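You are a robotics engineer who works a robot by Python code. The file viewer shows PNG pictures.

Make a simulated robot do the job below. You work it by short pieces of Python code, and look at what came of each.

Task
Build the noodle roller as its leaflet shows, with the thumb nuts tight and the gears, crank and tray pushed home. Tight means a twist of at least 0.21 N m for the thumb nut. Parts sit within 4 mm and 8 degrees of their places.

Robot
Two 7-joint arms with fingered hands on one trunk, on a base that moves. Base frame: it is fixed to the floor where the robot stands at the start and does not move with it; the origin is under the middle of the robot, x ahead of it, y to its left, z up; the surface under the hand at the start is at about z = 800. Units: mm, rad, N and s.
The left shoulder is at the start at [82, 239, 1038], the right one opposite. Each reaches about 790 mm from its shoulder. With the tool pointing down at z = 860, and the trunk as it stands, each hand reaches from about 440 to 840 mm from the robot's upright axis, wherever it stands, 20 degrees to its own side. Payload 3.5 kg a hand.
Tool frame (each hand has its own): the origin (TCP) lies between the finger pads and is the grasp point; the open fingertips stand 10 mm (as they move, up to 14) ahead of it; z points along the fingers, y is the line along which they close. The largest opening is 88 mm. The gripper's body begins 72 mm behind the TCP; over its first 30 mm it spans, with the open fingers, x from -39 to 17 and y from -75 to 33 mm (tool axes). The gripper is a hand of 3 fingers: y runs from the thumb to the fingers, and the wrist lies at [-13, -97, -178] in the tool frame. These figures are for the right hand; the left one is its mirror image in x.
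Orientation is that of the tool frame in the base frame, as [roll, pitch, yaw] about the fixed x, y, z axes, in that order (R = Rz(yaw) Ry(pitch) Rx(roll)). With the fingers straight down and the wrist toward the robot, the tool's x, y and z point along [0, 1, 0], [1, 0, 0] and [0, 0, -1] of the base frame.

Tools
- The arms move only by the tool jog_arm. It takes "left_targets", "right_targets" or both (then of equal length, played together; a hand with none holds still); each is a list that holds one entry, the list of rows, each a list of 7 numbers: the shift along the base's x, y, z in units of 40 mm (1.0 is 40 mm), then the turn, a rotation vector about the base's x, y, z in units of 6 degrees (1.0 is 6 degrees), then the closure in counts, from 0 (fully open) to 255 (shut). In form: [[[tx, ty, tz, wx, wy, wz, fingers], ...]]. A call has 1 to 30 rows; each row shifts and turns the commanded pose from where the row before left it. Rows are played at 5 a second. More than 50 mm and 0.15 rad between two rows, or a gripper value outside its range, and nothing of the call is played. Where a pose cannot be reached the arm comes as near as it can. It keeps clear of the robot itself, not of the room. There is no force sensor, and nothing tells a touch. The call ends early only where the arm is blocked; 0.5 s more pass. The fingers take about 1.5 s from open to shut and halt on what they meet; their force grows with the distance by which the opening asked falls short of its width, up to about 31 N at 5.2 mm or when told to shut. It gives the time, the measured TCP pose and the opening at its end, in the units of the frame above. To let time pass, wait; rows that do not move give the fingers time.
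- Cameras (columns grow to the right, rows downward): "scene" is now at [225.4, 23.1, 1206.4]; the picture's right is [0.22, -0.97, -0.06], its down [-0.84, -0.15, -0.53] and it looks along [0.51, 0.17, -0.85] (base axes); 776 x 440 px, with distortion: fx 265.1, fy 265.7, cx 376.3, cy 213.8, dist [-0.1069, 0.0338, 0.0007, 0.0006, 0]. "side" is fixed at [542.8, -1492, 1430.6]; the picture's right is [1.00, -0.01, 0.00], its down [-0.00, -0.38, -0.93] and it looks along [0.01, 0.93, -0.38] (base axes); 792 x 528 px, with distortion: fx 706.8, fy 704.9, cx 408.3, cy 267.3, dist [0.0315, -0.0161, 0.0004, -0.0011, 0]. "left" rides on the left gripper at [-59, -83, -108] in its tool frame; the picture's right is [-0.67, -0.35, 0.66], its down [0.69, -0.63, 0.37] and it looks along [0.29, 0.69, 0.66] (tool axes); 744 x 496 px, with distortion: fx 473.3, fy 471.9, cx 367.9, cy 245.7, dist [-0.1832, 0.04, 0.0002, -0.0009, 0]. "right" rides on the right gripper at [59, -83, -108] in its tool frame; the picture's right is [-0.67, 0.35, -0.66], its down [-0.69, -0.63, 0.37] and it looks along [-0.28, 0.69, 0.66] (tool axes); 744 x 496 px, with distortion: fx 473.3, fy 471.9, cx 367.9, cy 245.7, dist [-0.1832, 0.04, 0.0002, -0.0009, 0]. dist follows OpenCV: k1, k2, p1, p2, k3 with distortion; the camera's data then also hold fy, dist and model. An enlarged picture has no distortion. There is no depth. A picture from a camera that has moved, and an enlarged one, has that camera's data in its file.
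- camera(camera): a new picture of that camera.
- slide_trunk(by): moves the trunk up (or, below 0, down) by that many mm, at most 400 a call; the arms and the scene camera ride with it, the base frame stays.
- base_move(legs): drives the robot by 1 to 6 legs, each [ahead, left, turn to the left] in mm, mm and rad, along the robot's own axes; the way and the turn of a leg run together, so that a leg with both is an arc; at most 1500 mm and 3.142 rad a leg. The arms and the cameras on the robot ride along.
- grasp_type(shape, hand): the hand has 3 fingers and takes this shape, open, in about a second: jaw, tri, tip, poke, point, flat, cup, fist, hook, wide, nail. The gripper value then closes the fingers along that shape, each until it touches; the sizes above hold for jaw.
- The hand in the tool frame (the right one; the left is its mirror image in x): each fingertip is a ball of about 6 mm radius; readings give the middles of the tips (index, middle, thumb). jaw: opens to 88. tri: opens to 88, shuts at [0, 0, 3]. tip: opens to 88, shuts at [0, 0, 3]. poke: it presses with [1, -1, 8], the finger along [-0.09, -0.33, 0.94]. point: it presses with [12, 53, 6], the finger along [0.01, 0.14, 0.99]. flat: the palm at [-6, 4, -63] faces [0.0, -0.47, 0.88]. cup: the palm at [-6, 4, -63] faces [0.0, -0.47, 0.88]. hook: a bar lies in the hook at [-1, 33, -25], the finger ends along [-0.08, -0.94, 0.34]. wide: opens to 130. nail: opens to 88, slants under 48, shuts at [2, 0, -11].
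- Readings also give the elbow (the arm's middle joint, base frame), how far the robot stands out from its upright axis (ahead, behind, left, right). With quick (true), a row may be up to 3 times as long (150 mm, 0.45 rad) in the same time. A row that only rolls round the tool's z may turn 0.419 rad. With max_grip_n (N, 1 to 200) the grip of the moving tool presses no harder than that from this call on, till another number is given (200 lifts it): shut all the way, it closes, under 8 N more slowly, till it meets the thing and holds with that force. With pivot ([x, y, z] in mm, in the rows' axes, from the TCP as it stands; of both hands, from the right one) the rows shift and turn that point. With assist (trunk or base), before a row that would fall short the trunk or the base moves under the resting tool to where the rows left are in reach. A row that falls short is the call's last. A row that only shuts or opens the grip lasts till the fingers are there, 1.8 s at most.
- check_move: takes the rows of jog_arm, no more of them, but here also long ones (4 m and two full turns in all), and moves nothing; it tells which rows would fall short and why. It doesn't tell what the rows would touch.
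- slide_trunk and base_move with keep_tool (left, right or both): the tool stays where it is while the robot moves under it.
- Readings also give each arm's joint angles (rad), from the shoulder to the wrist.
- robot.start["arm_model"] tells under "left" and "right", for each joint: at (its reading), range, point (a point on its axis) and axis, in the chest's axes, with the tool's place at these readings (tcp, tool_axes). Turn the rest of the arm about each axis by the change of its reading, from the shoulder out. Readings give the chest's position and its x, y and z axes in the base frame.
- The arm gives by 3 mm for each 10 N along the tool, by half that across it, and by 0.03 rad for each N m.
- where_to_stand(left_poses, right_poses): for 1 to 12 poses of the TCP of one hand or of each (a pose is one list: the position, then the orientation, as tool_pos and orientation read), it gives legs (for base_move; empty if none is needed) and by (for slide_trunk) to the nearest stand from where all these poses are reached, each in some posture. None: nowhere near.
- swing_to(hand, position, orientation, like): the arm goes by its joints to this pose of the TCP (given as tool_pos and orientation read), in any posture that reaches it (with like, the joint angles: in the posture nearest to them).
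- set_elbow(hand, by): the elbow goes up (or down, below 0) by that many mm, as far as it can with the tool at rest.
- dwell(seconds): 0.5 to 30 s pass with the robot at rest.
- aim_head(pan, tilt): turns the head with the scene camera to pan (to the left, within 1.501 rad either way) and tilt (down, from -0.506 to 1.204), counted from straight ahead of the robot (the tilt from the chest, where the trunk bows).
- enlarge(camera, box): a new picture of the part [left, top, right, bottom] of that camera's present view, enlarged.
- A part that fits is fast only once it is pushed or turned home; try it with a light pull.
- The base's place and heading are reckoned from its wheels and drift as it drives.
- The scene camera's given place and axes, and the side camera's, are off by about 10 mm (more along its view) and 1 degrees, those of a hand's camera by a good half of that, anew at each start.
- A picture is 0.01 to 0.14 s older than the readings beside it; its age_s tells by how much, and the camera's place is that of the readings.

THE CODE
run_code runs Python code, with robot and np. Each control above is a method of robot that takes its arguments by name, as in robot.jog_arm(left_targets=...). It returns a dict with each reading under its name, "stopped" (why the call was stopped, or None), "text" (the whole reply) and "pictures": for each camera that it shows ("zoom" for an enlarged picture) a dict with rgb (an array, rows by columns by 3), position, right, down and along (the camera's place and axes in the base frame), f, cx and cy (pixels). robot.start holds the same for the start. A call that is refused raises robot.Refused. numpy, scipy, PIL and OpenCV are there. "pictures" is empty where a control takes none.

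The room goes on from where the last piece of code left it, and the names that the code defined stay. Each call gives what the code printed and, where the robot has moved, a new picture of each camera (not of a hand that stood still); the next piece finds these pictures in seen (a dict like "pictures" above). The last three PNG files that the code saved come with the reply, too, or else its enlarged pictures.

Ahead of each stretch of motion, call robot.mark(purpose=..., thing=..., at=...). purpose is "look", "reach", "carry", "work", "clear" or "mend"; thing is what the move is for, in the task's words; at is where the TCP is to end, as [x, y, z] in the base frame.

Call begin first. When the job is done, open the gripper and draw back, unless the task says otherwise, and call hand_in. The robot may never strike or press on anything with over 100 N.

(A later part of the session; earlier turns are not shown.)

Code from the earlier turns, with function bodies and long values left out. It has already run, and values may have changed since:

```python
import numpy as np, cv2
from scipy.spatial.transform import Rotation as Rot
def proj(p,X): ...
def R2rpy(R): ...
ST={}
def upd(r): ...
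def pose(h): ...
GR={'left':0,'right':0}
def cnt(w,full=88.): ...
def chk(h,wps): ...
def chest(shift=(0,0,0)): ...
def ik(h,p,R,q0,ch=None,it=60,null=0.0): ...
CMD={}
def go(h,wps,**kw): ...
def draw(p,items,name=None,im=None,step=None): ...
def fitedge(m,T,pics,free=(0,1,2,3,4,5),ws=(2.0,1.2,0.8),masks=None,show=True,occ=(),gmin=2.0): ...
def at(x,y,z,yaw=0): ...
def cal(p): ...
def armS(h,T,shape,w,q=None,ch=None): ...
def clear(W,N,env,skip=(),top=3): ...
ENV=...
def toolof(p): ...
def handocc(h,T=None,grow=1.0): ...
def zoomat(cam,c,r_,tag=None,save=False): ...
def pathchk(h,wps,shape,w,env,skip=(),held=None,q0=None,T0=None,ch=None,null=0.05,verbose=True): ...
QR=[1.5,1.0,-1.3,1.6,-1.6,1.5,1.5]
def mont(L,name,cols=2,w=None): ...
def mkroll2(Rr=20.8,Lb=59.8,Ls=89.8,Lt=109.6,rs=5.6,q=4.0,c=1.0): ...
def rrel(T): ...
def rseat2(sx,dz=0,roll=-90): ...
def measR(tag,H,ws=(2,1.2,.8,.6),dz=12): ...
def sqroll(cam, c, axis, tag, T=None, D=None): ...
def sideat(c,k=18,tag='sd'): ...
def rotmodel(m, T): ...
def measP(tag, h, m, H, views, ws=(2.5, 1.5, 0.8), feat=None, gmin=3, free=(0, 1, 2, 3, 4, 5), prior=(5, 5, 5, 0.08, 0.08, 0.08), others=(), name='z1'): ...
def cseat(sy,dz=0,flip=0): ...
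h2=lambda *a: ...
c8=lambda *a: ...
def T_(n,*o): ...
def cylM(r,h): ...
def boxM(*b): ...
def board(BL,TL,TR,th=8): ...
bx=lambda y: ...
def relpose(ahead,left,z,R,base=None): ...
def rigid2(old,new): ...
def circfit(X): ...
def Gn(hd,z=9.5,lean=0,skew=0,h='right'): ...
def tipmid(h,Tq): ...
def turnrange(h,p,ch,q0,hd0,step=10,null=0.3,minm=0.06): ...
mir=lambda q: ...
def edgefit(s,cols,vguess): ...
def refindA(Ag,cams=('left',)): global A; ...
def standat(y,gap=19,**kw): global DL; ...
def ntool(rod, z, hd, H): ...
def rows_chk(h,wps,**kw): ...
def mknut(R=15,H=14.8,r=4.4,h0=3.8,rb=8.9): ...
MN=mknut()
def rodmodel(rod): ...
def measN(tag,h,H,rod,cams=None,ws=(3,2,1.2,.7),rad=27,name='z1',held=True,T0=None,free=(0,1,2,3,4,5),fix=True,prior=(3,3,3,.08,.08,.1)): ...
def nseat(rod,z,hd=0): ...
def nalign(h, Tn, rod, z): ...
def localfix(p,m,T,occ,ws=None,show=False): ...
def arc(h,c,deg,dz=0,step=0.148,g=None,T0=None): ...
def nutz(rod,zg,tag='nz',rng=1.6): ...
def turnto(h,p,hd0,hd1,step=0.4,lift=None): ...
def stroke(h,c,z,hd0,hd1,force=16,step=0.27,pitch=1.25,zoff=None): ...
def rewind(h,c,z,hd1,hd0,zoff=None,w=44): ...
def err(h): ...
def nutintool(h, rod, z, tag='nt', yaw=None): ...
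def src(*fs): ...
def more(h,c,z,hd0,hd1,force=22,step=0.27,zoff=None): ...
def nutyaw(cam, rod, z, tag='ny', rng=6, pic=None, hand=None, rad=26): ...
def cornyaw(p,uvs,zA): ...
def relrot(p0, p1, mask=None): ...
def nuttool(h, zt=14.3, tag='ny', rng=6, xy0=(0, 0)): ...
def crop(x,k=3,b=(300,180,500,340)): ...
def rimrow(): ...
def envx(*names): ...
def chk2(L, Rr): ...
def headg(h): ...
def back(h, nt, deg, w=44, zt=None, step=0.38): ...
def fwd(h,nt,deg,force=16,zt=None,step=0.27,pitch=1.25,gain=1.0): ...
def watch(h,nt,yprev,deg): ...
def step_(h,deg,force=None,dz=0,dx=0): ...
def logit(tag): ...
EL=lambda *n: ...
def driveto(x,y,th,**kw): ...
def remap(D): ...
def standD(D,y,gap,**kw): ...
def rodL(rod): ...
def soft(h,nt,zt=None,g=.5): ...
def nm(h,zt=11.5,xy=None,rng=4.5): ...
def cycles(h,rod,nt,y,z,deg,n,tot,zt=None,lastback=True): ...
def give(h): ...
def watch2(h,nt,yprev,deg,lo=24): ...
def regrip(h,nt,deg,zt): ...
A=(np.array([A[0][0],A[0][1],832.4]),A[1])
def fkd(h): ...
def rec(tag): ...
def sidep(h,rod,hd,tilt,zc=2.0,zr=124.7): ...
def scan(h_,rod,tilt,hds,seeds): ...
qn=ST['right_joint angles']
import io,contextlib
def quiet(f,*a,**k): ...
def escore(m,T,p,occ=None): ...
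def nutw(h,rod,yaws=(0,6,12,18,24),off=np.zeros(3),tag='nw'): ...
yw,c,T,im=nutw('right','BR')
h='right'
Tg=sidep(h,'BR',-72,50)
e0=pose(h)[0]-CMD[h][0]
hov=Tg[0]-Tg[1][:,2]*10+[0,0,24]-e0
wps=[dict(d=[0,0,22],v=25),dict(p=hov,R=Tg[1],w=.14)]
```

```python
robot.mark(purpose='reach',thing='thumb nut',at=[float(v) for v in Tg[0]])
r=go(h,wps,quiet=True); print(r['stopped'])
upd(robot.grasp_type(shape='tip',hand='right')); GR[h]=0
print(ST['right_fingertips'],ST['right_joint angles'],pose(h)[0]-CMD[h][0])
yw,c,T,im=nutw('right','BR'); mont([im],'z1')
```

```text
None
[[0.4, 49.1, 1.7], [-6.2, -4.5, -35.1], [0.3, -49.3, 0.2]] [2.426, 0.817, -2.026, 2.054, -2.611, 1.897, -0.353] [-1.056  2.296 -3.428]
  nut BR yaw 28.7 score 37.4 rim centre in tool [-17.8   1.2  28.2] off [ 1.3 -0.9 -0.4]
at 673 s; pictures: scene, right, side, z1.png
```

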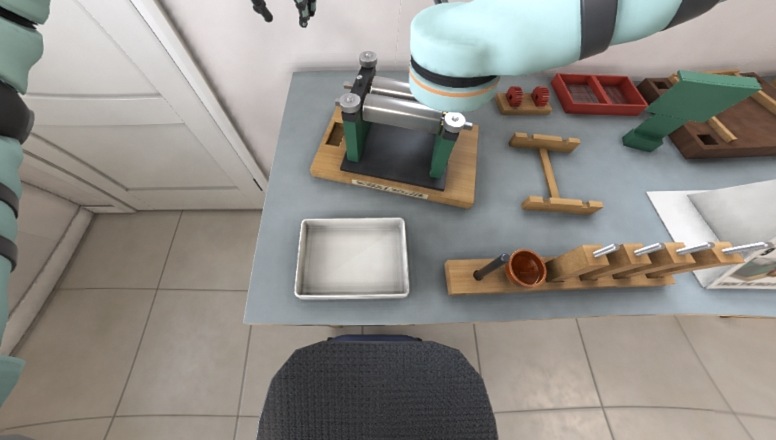

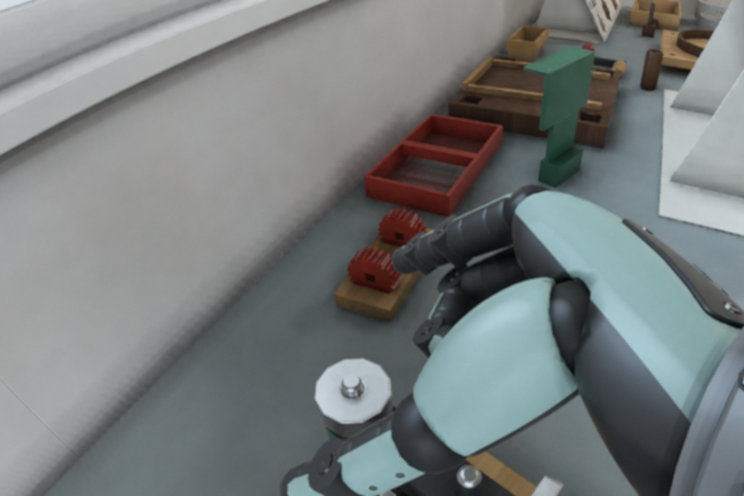

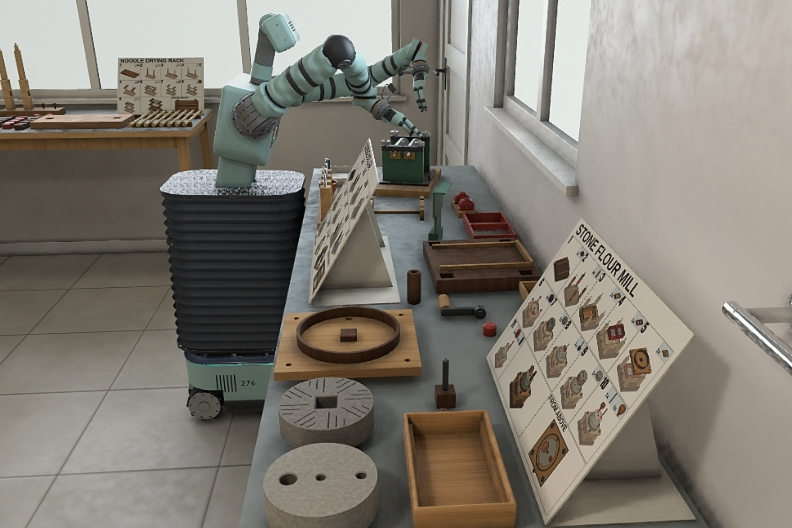

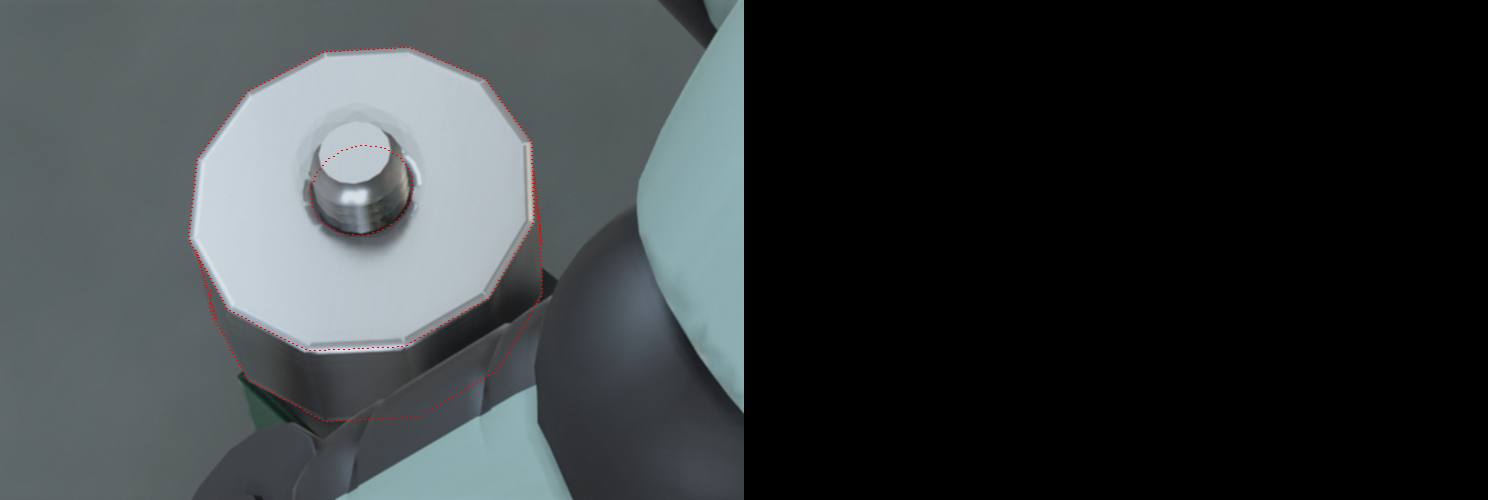

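```python
p,R=CMD[h]; p1=p+R@(c-np.array([0,0,2.0]))
wps=[dict(p=p1+[0,0,12],g=cnt(48),v=14),dict(p=p1+[0,0,.5],g=cnt(48),v=8)]
pathchk(h,wps,'tip',48,ENV)
r=go(h,wps,quiet=True); print(r['stopped'])
print(ST['right_fingertips'],pose(h)[0]-CMD[h][0])
yw,c,T,im=nutw('right','BR'); s=sideat(at(40,-74.8,128)[0],14); mont([im,s],'z1')
```

```text
wp 0 [551. 732. 975.] (9.2, 'asm', 'ttip')  m 0.24 e 0 [ 2.38  0.79 -2.04  2.01 -2.62  1.86 -0.32] [ 342.  544. 1239.]
  wp 1 [551. 732. 963.] (4.1, 'asm', 'ttip')  m 0.23 e 0 [ 2.37  0.78 -2.06  2.01 -2.63  1.85 -0.29] [ 345.  548. 1235.]
None
[[0.3, 26.8, 3.7], [-6.9, -2.9, -40.3], [0.1, -28.0, 2.3]] [-4.118  3.604 -4.388]
  nut BR yaw 29.0 score 42.9 rim centre in tool [-0.5  1.6  3.1] off [ 1.7 -1.1 -0. ]
at 676 s; pictures: scene, right, side, z1.png
```

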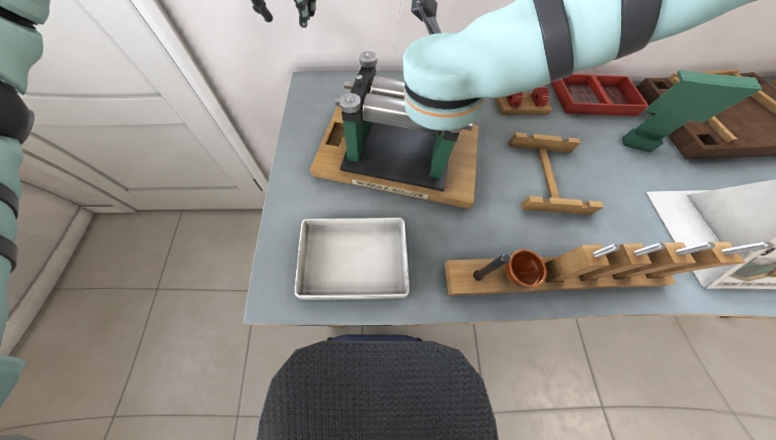

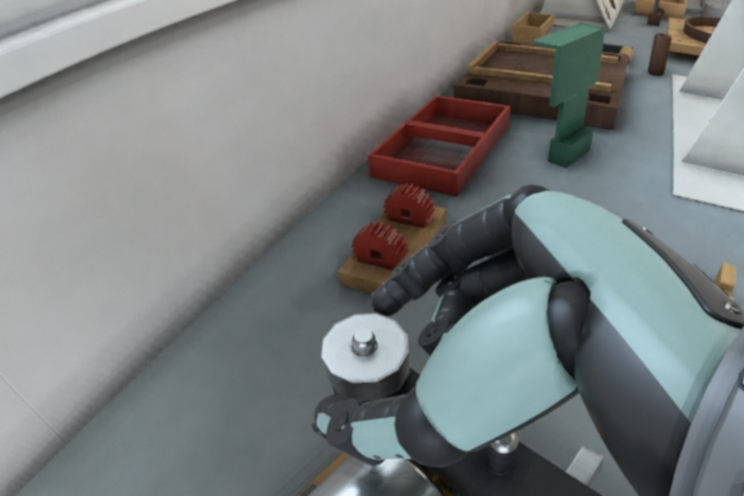

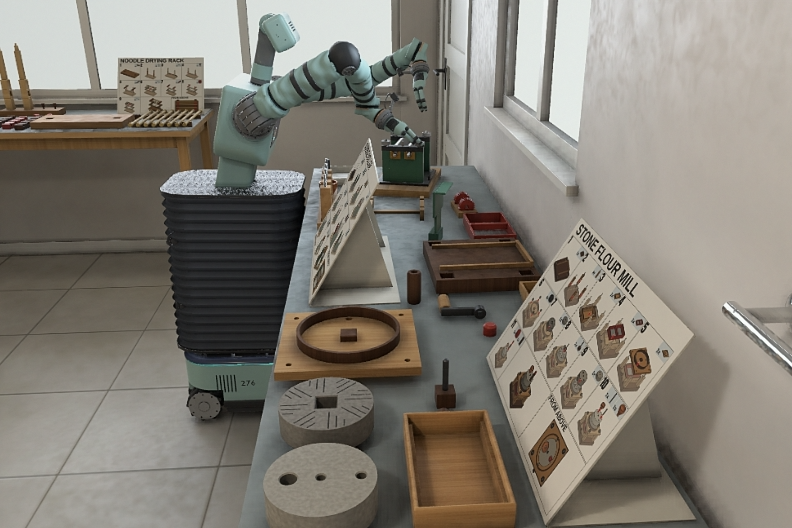

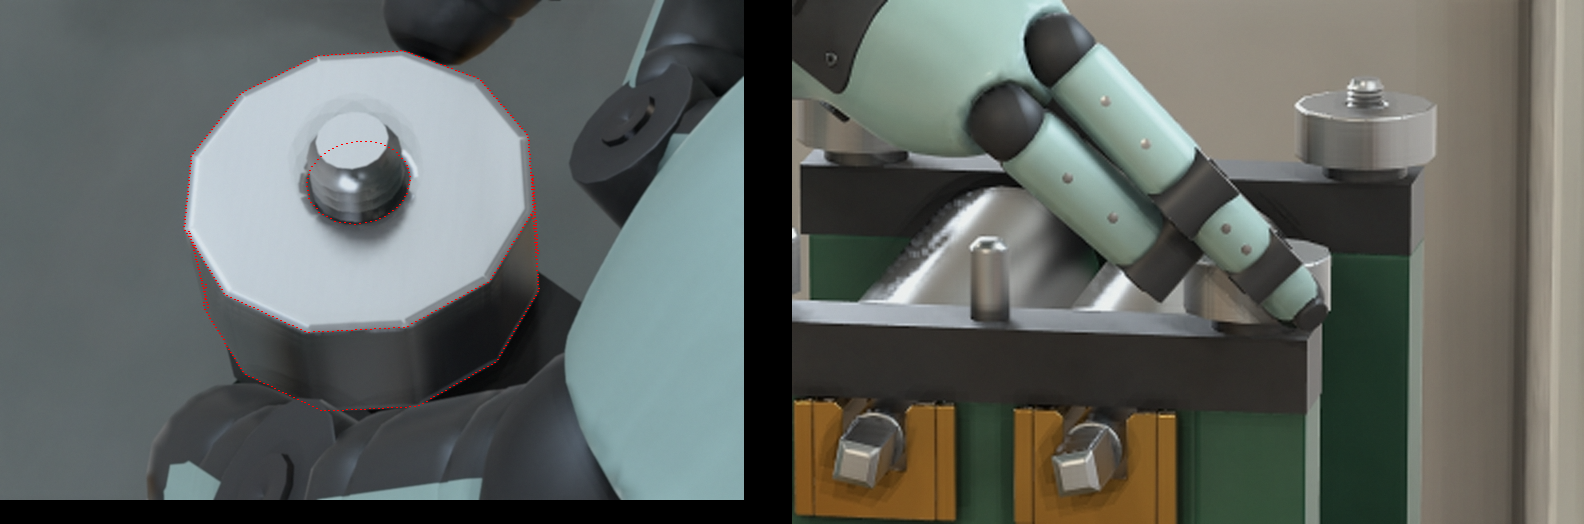

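```python
robot.mark(purpose='work',thing='thumb nut',at=[float(v) for v in CMD[h][0]])
AX=np.array([13,97,178.])/np.linalg.norm([13,97,178.])
def rerr(h): return np.degrees(Rot.from_matrix(CMD[h][1].T@pose(h)[1]).as_rotvec())
def rep(h,rod,y0):
    yw,c,T,im=nutw(h,rod); ft=np.array(ST[h+'_fingertips']); r_=rerr(h); ax=AX*[1 if h=='right' else -1,1,1]
    print('   nut moved %.1f'%((y0-yw+8)%30-8),'idx',ft[0],'thumb',ft[2],'rerr',r_.round(2),'q7 %.2f'%(r_@ax),'e tool',((pose(h)[0]-CMD[h][0])@CMD[h][1]).round(1)); return yw,c,im
def tw(h,deg,step=.14,ct=(0,0,2.0),d=(0,0,0)):
    p,R=CMD[h]; p=p+np.array(d,float); return go(h,arc(h,p+R@np.array(ct),-deg,step=step,g=255,T0=(p,R)),quick=True,quiet=True)
p,R=CMD[h]
r=go(h,[dict(p=p+R@np.array([-.3,1.2,1.0]),v=20,g=255,gnow=True),dict(g=255,gnow=True)],max_grip_n=200,quiet=True)
yw,c,im0=rep(h,'BR',yw)
r=tw(h,15); yw,c,im=rep(h,'BR',yw); s=sideat(at(40,-74.8,128)[0],14); mont([im0,im,s],'z1')
```

```text
nut BR yaw 28.9 score 38.3 rim centre in tool [0.7 0.1 2.5] off [1.3 1.1 0.3]
   nut moved 0.1 idx [-0.3 20.5  3.1] thumb [ -0.3 -22.    2.1] rerr [-0.24 -0.09 -0.55] q7 -0.54 e tool [-5.1 -3.8  0.6]
  nut BR yaw 25.7 score 32.7 rim centre in tool [-0.6  1.5  2.3] off [ 0.7 -1.2 -0.4]
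   nut moved 3.2 idx [ 0.8 17.   2.8] thumb [ -3.2 -16.2   1.9] rerr [ 0.21 -0.38 -0.69] q7 -0.77 e tool [-3.5 -4.2  0.7]
at 678 s; pictures: scene, right, side, z1.png
```

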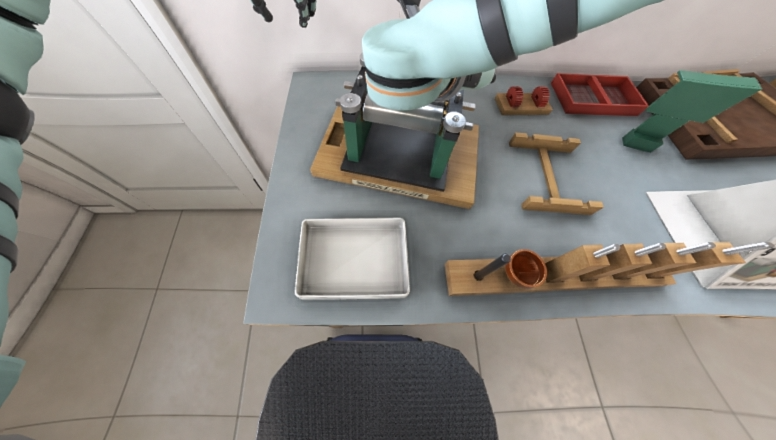

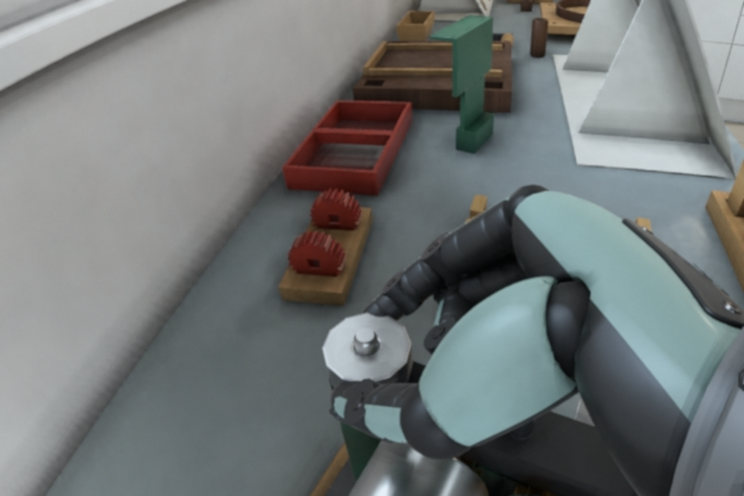

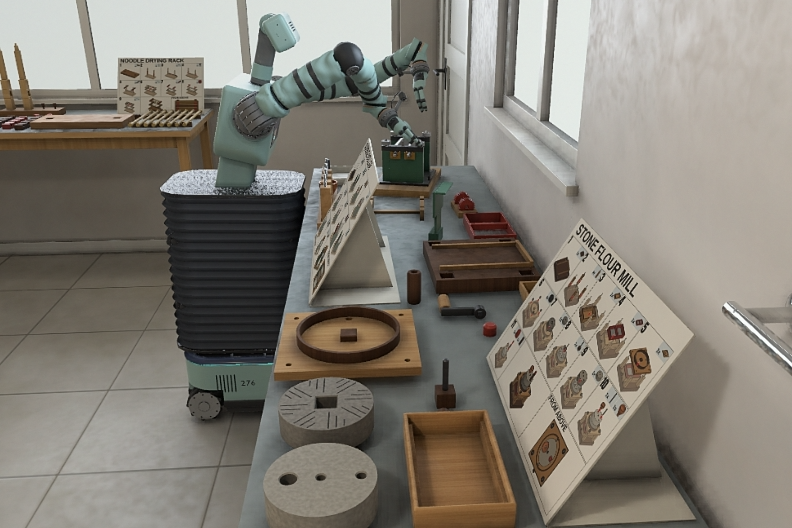

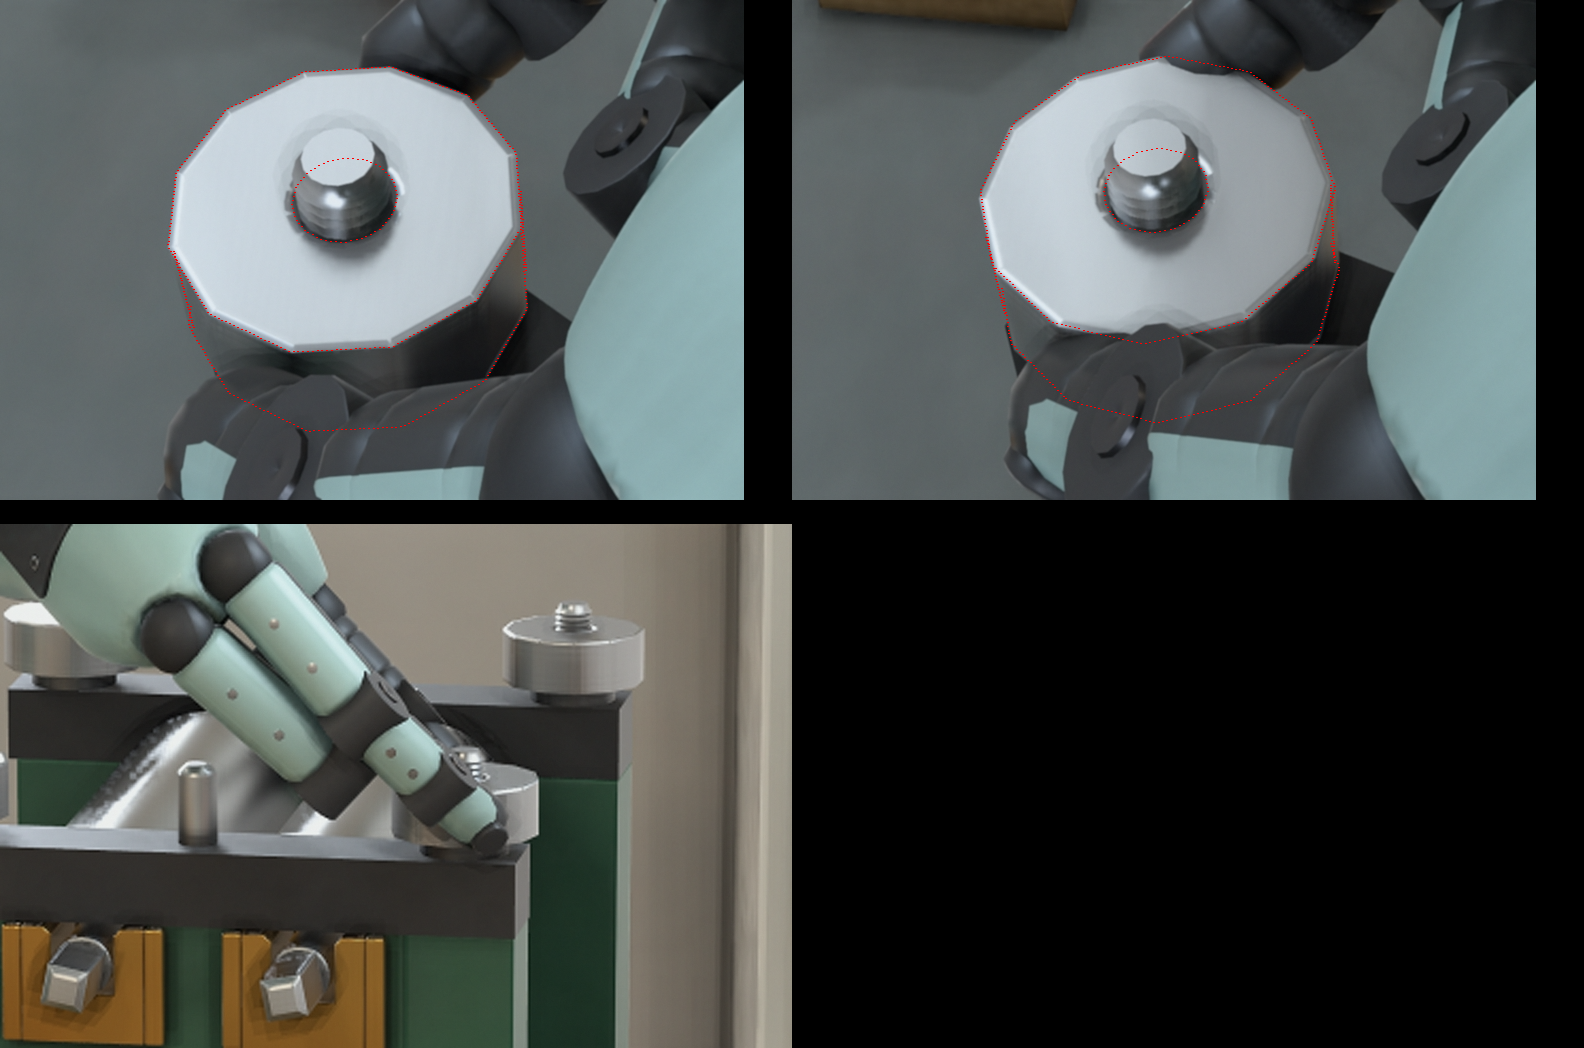

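```python
r=tw(h,12); yw,c,im=rep(h,'BR',yw); s=sideat(at(40,-74.8,128)[0],14); mont([im,s],'z1')
```

```text
nut BR yaw 27.2 score 32.8 rim centre in tool [-0.6  2.   2. ] off [ 2.3 -1.3 -0. ]
   nut moved -1.5 idx [ 1.5 16.7  4.5] thumb [ -4.6 -17.4   1.1] rerr [ 0.5   0.02 -0.59] q7 -0.48 e tool [-3.9 -3.2  0.2]
at 679 s; pictures: scene, right, side, z1.png
```

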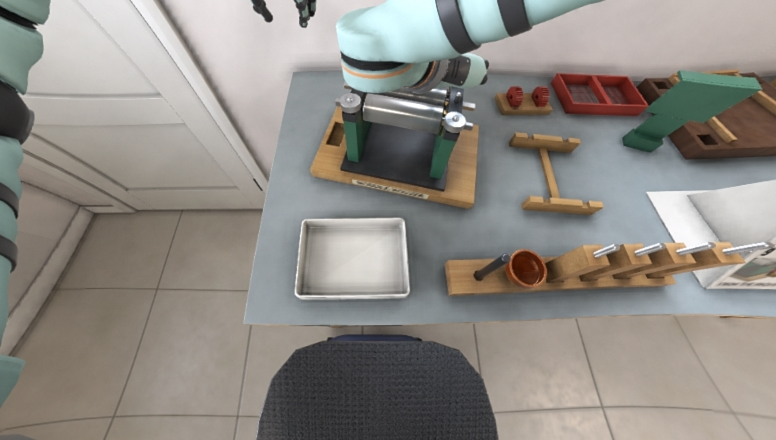

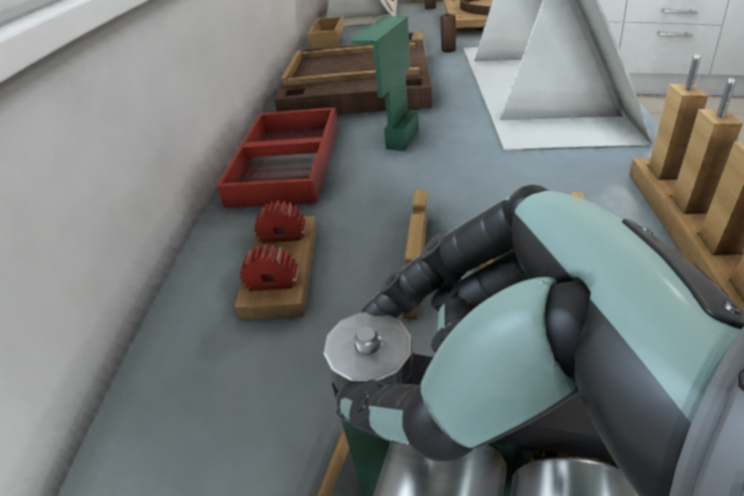

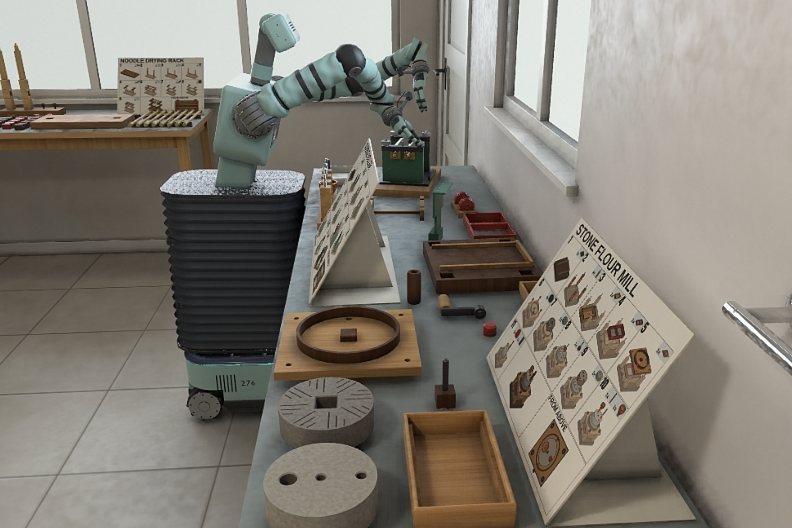

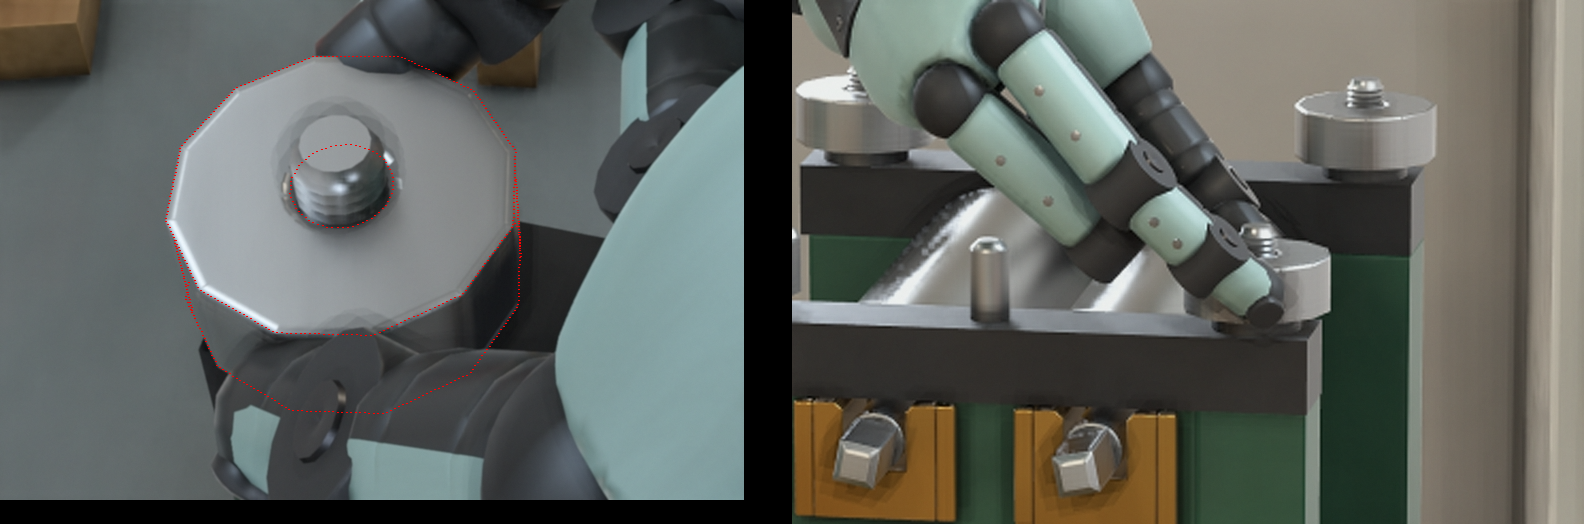

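```python
r=tw(h,13); yw,c,im=rep(h,'BR',yw); s=sideat(at(40,-74.8,128)[0],14); mont([im,s],'z1')
```

```text
nut BR yaw 15.9 score 32.4 rim centre in tool [-0.4  2.   1.9] off [ 1.7 -1.2  0.1]
   nut moved 11.3 idx [ 1.5 16.7  4.5] thumb [ -2.7 -17.1   0.9] rerr [ 0.47 -0.38 -0.67] q7 -0.73 e tool [-4.4 -2.3 -0.1]
at 680 s; pictures: scene, right, side, z1.png
```

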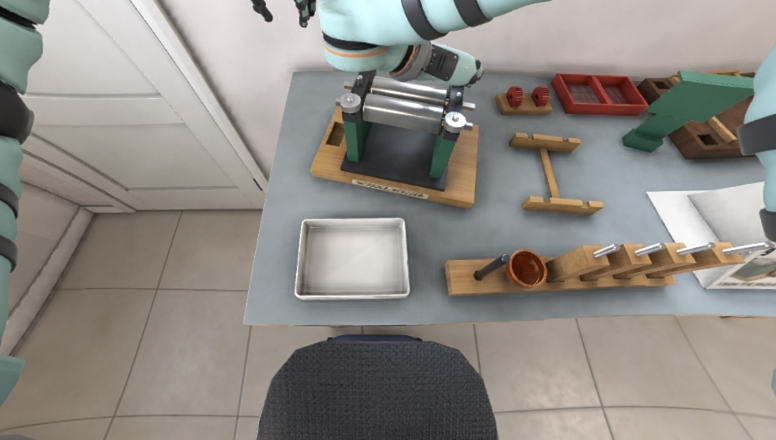

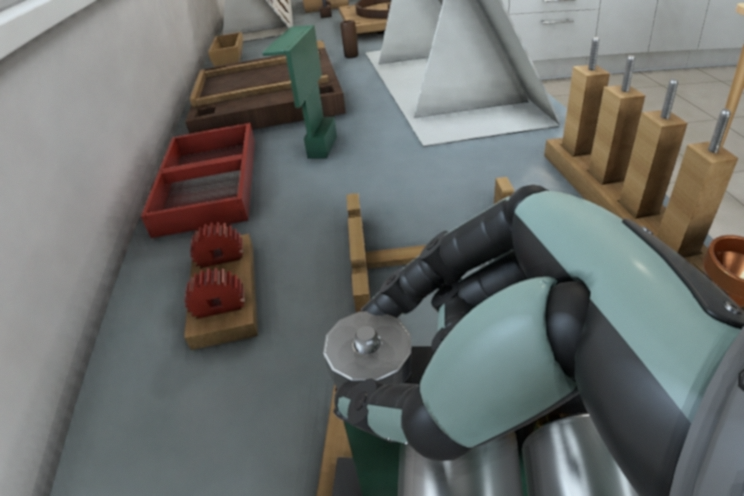

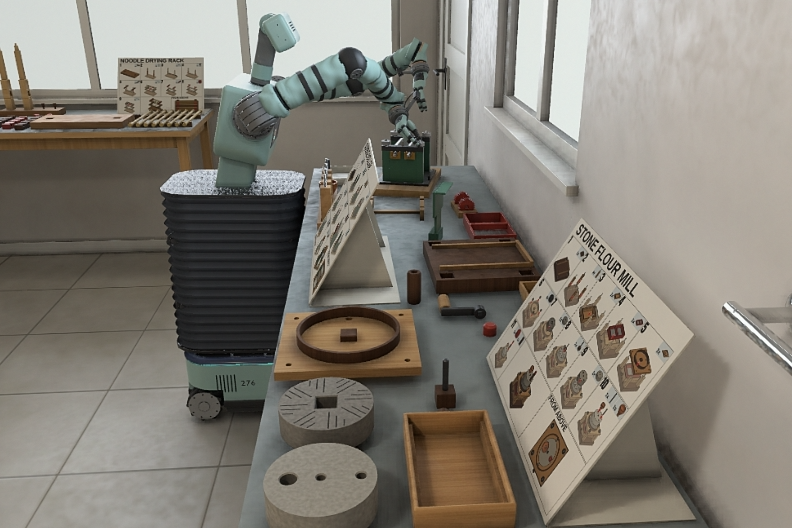

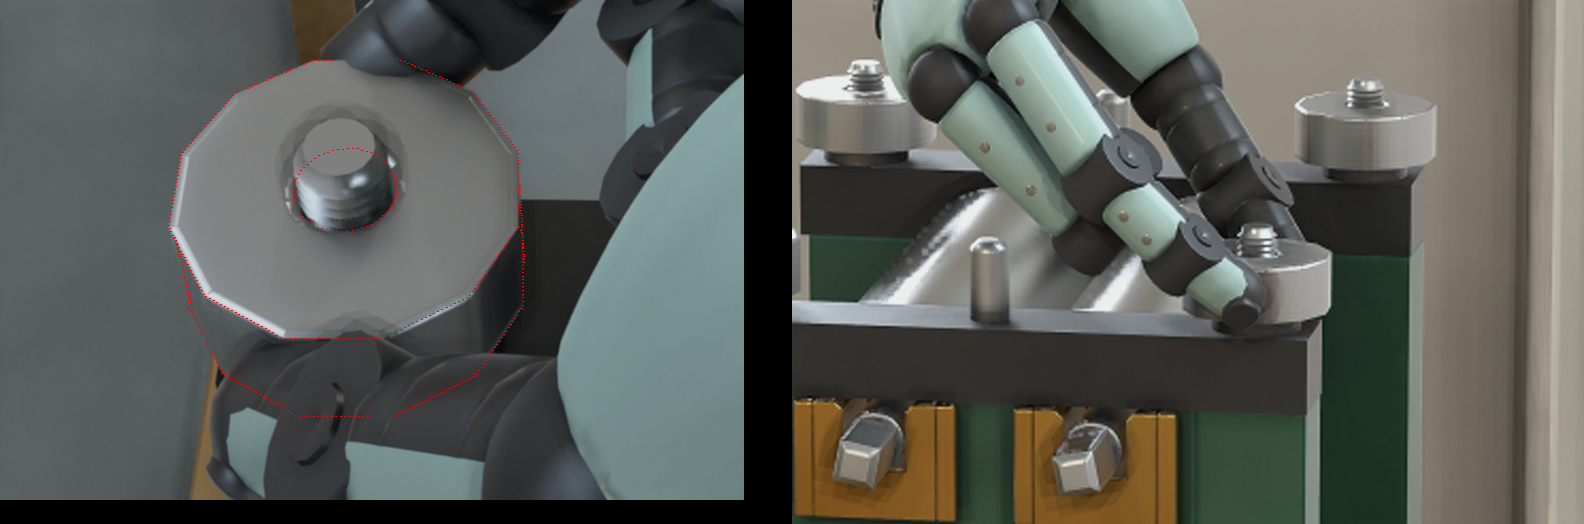

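```python
p,R=CMD[h]; wps=arc(h,p+R@np.array([0,0,2.]),-28,step=.14); pathchk(h,wps,'tip',32,ENV)
r=tw(h,14); print(r['stopped']); yw,c,im=rep(h,'BR',yw); s=sideat(at(40,-74.8,128)[0],14); mont([im,s],'z1')
```

```text
wp 0 [552. 732. 963.] (-0.9, 'asm', 'ttip')  m 0.43 e 0 [ 2.33  0.37 -2.14  1.31 -2.25  2.34 -0.4 ] [ 345.  666. 1200.]
  wp 1 [552. 732. 963.] (-0.2, 'asm', 'ttip')  m 0.37 e 0 [ 2.32  0.3  -2.2   1.17 -2.19  2.4  -0.45] [ 342.  683. 1190.]
  wp 2 [552. 732. 963.] (0.6, 'asm', 'ttip')  m 0.29 e 0 [ 2.31  0.23 -2.28  1.02 -2.13  2.49 -0.52] [ 339.  701. 1178.]
  wp 3 [552. 732. 963.] (1.2, 'asm', 'itip')  m 0.17 e 0 [ 2.28  0.14 -2.4   0.84 -2.08  2.6  -0.65] [ 336.  718. 1160.]
None
  nut BR yaw 3.4 score 16.0 rim centre in tool [  4.4 -11.  -15.3] off [ 1.5  9.9 14.2]
   nut moved 12.4 idx [ 0.7 12.3  2.2] thumb [12.  -0.1 -3.6] rerr [-0.83 -0.32 -0.35] q7 -0.51 e tool [-2.4  2.3  3.5]
at 681 s; pictures: scene, right, side, z1.png
```

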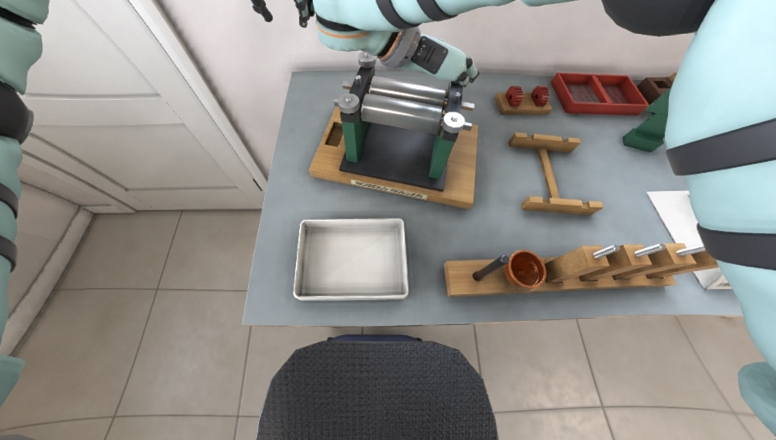

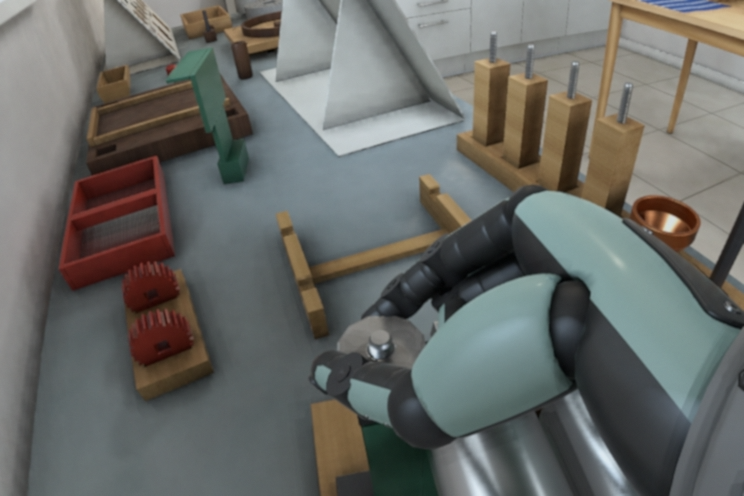

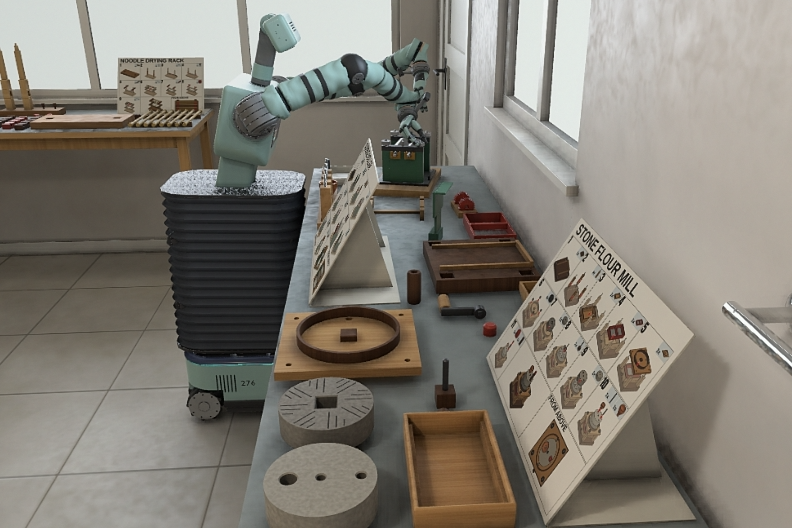

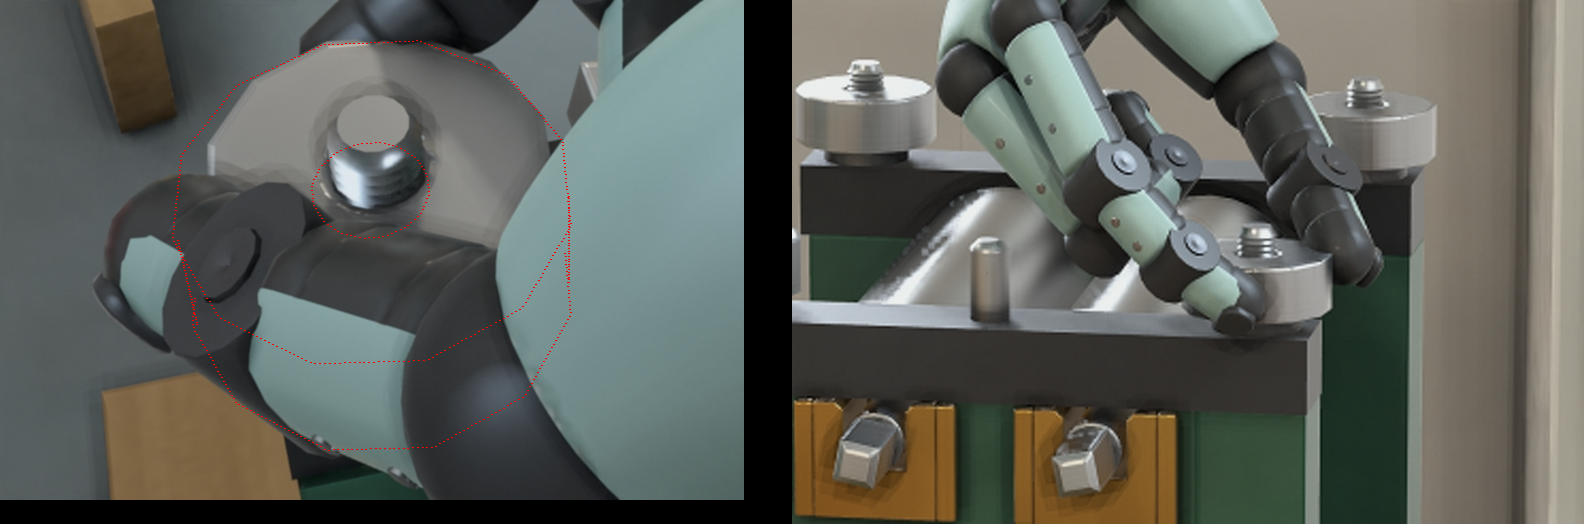

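```python
robot.mark(purpose='mend',thing='thumb nut',at=[float(v) for v in CMD[h][0]+[0,0,10]])
p,R=CMD[h]; cN=p+R@np.array([0,0,2.])
w1=[dict(p=p+[0,0,8],v=12,g=cnt(48),gnow=True),dict(g=cnt(48),gnow=True)]
w2=arc(h,cN,50,step=.3,T0=(p+[0,0,8],R))
r=go(h,w1+w2,max_grip_n=16,quick=True,quiet=True); print(r['stopped'],headg(h))
yw,c,im=rep(h,'BR',15.9); s=sideat(at(40,-74.8,128)[0],14); mont([im,s],'z1')
```

```text
None -76.00000000000011
  nut BR yaw 4.7 score 35.4 rim centre in tool [-7.   1.1  9.5] off [ 2.4  0.1 -1.7]
   nut moved 11.2 idx [ 0.1 30.1  3.3] thumb [  1.5 -30.3   1.4] rerr [-0.06  0.02 -0.5 ] q7 -0.43 e tool [-4.1 -3.   1.7]
at 682 s; pictures: scene, right, side, z1.png
```

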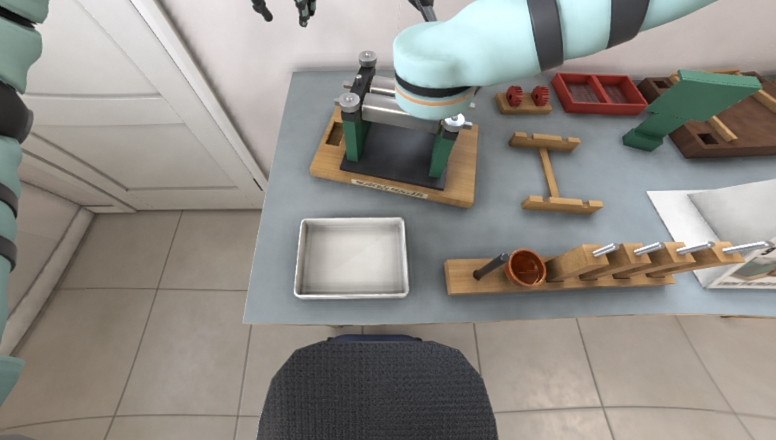

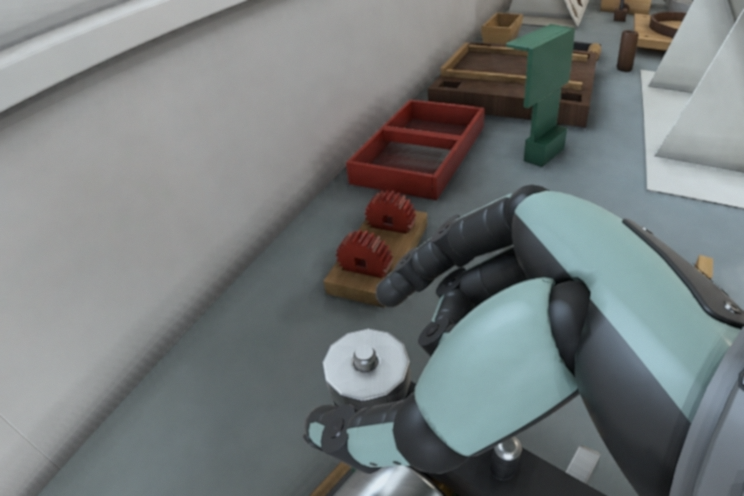

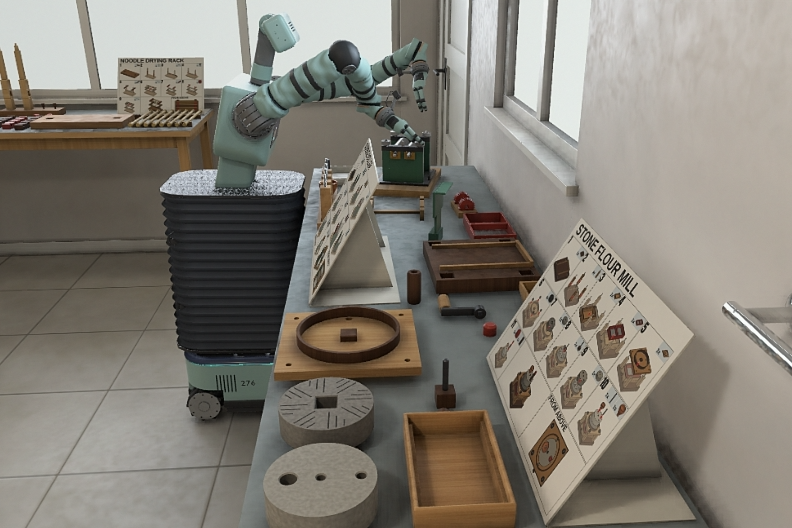

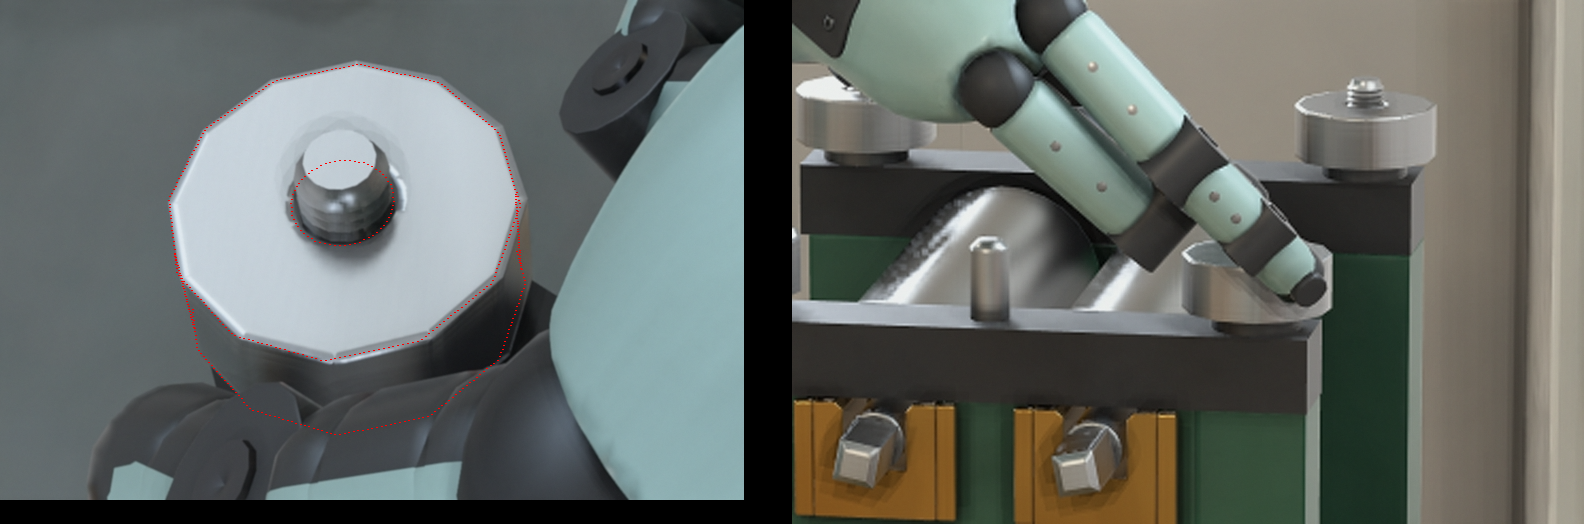

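```python
robot.mark(purpose='work',thing='thumb nut',at=[float(v) for v in CMD[h][0]-[0,0,10]])
p,R=CMD[h]; ct=np.array([1.2,0.6,0.8]); c_=np.array([-6.6,1.3,8.6]); p1=p+R@(c_-ct); print(p1-p)
r=go(h,[dict(p=p1,v=10),dict(g=255,gnow=True),dict(g=255,gnow=True,n=2)],max_grip_n=200,quiet=True)
yw,c,im0=rep(h,'BR',yw)
s=sideat(at(40,-74.8,128)[0],14); mont([im0,s],'z1')
```

```text
[  1.102  -0.447 -10.989]
  nut BR yaw 7.5 score 35.9 rim centre in tool [ 2.6  0.5 -0.7] off [ 1.4 -0.4  1.4]
   nut moved -2.8 idx [-0.1 16.1  3.1] thumb [  0.2 -18.    1.8] rerr [-0.18  0.02 -0.36] q7 -0.31 e tool [-3.6 -4.5 -0.1]
at 685 s; pictures: scene, right, side, z1.png
```

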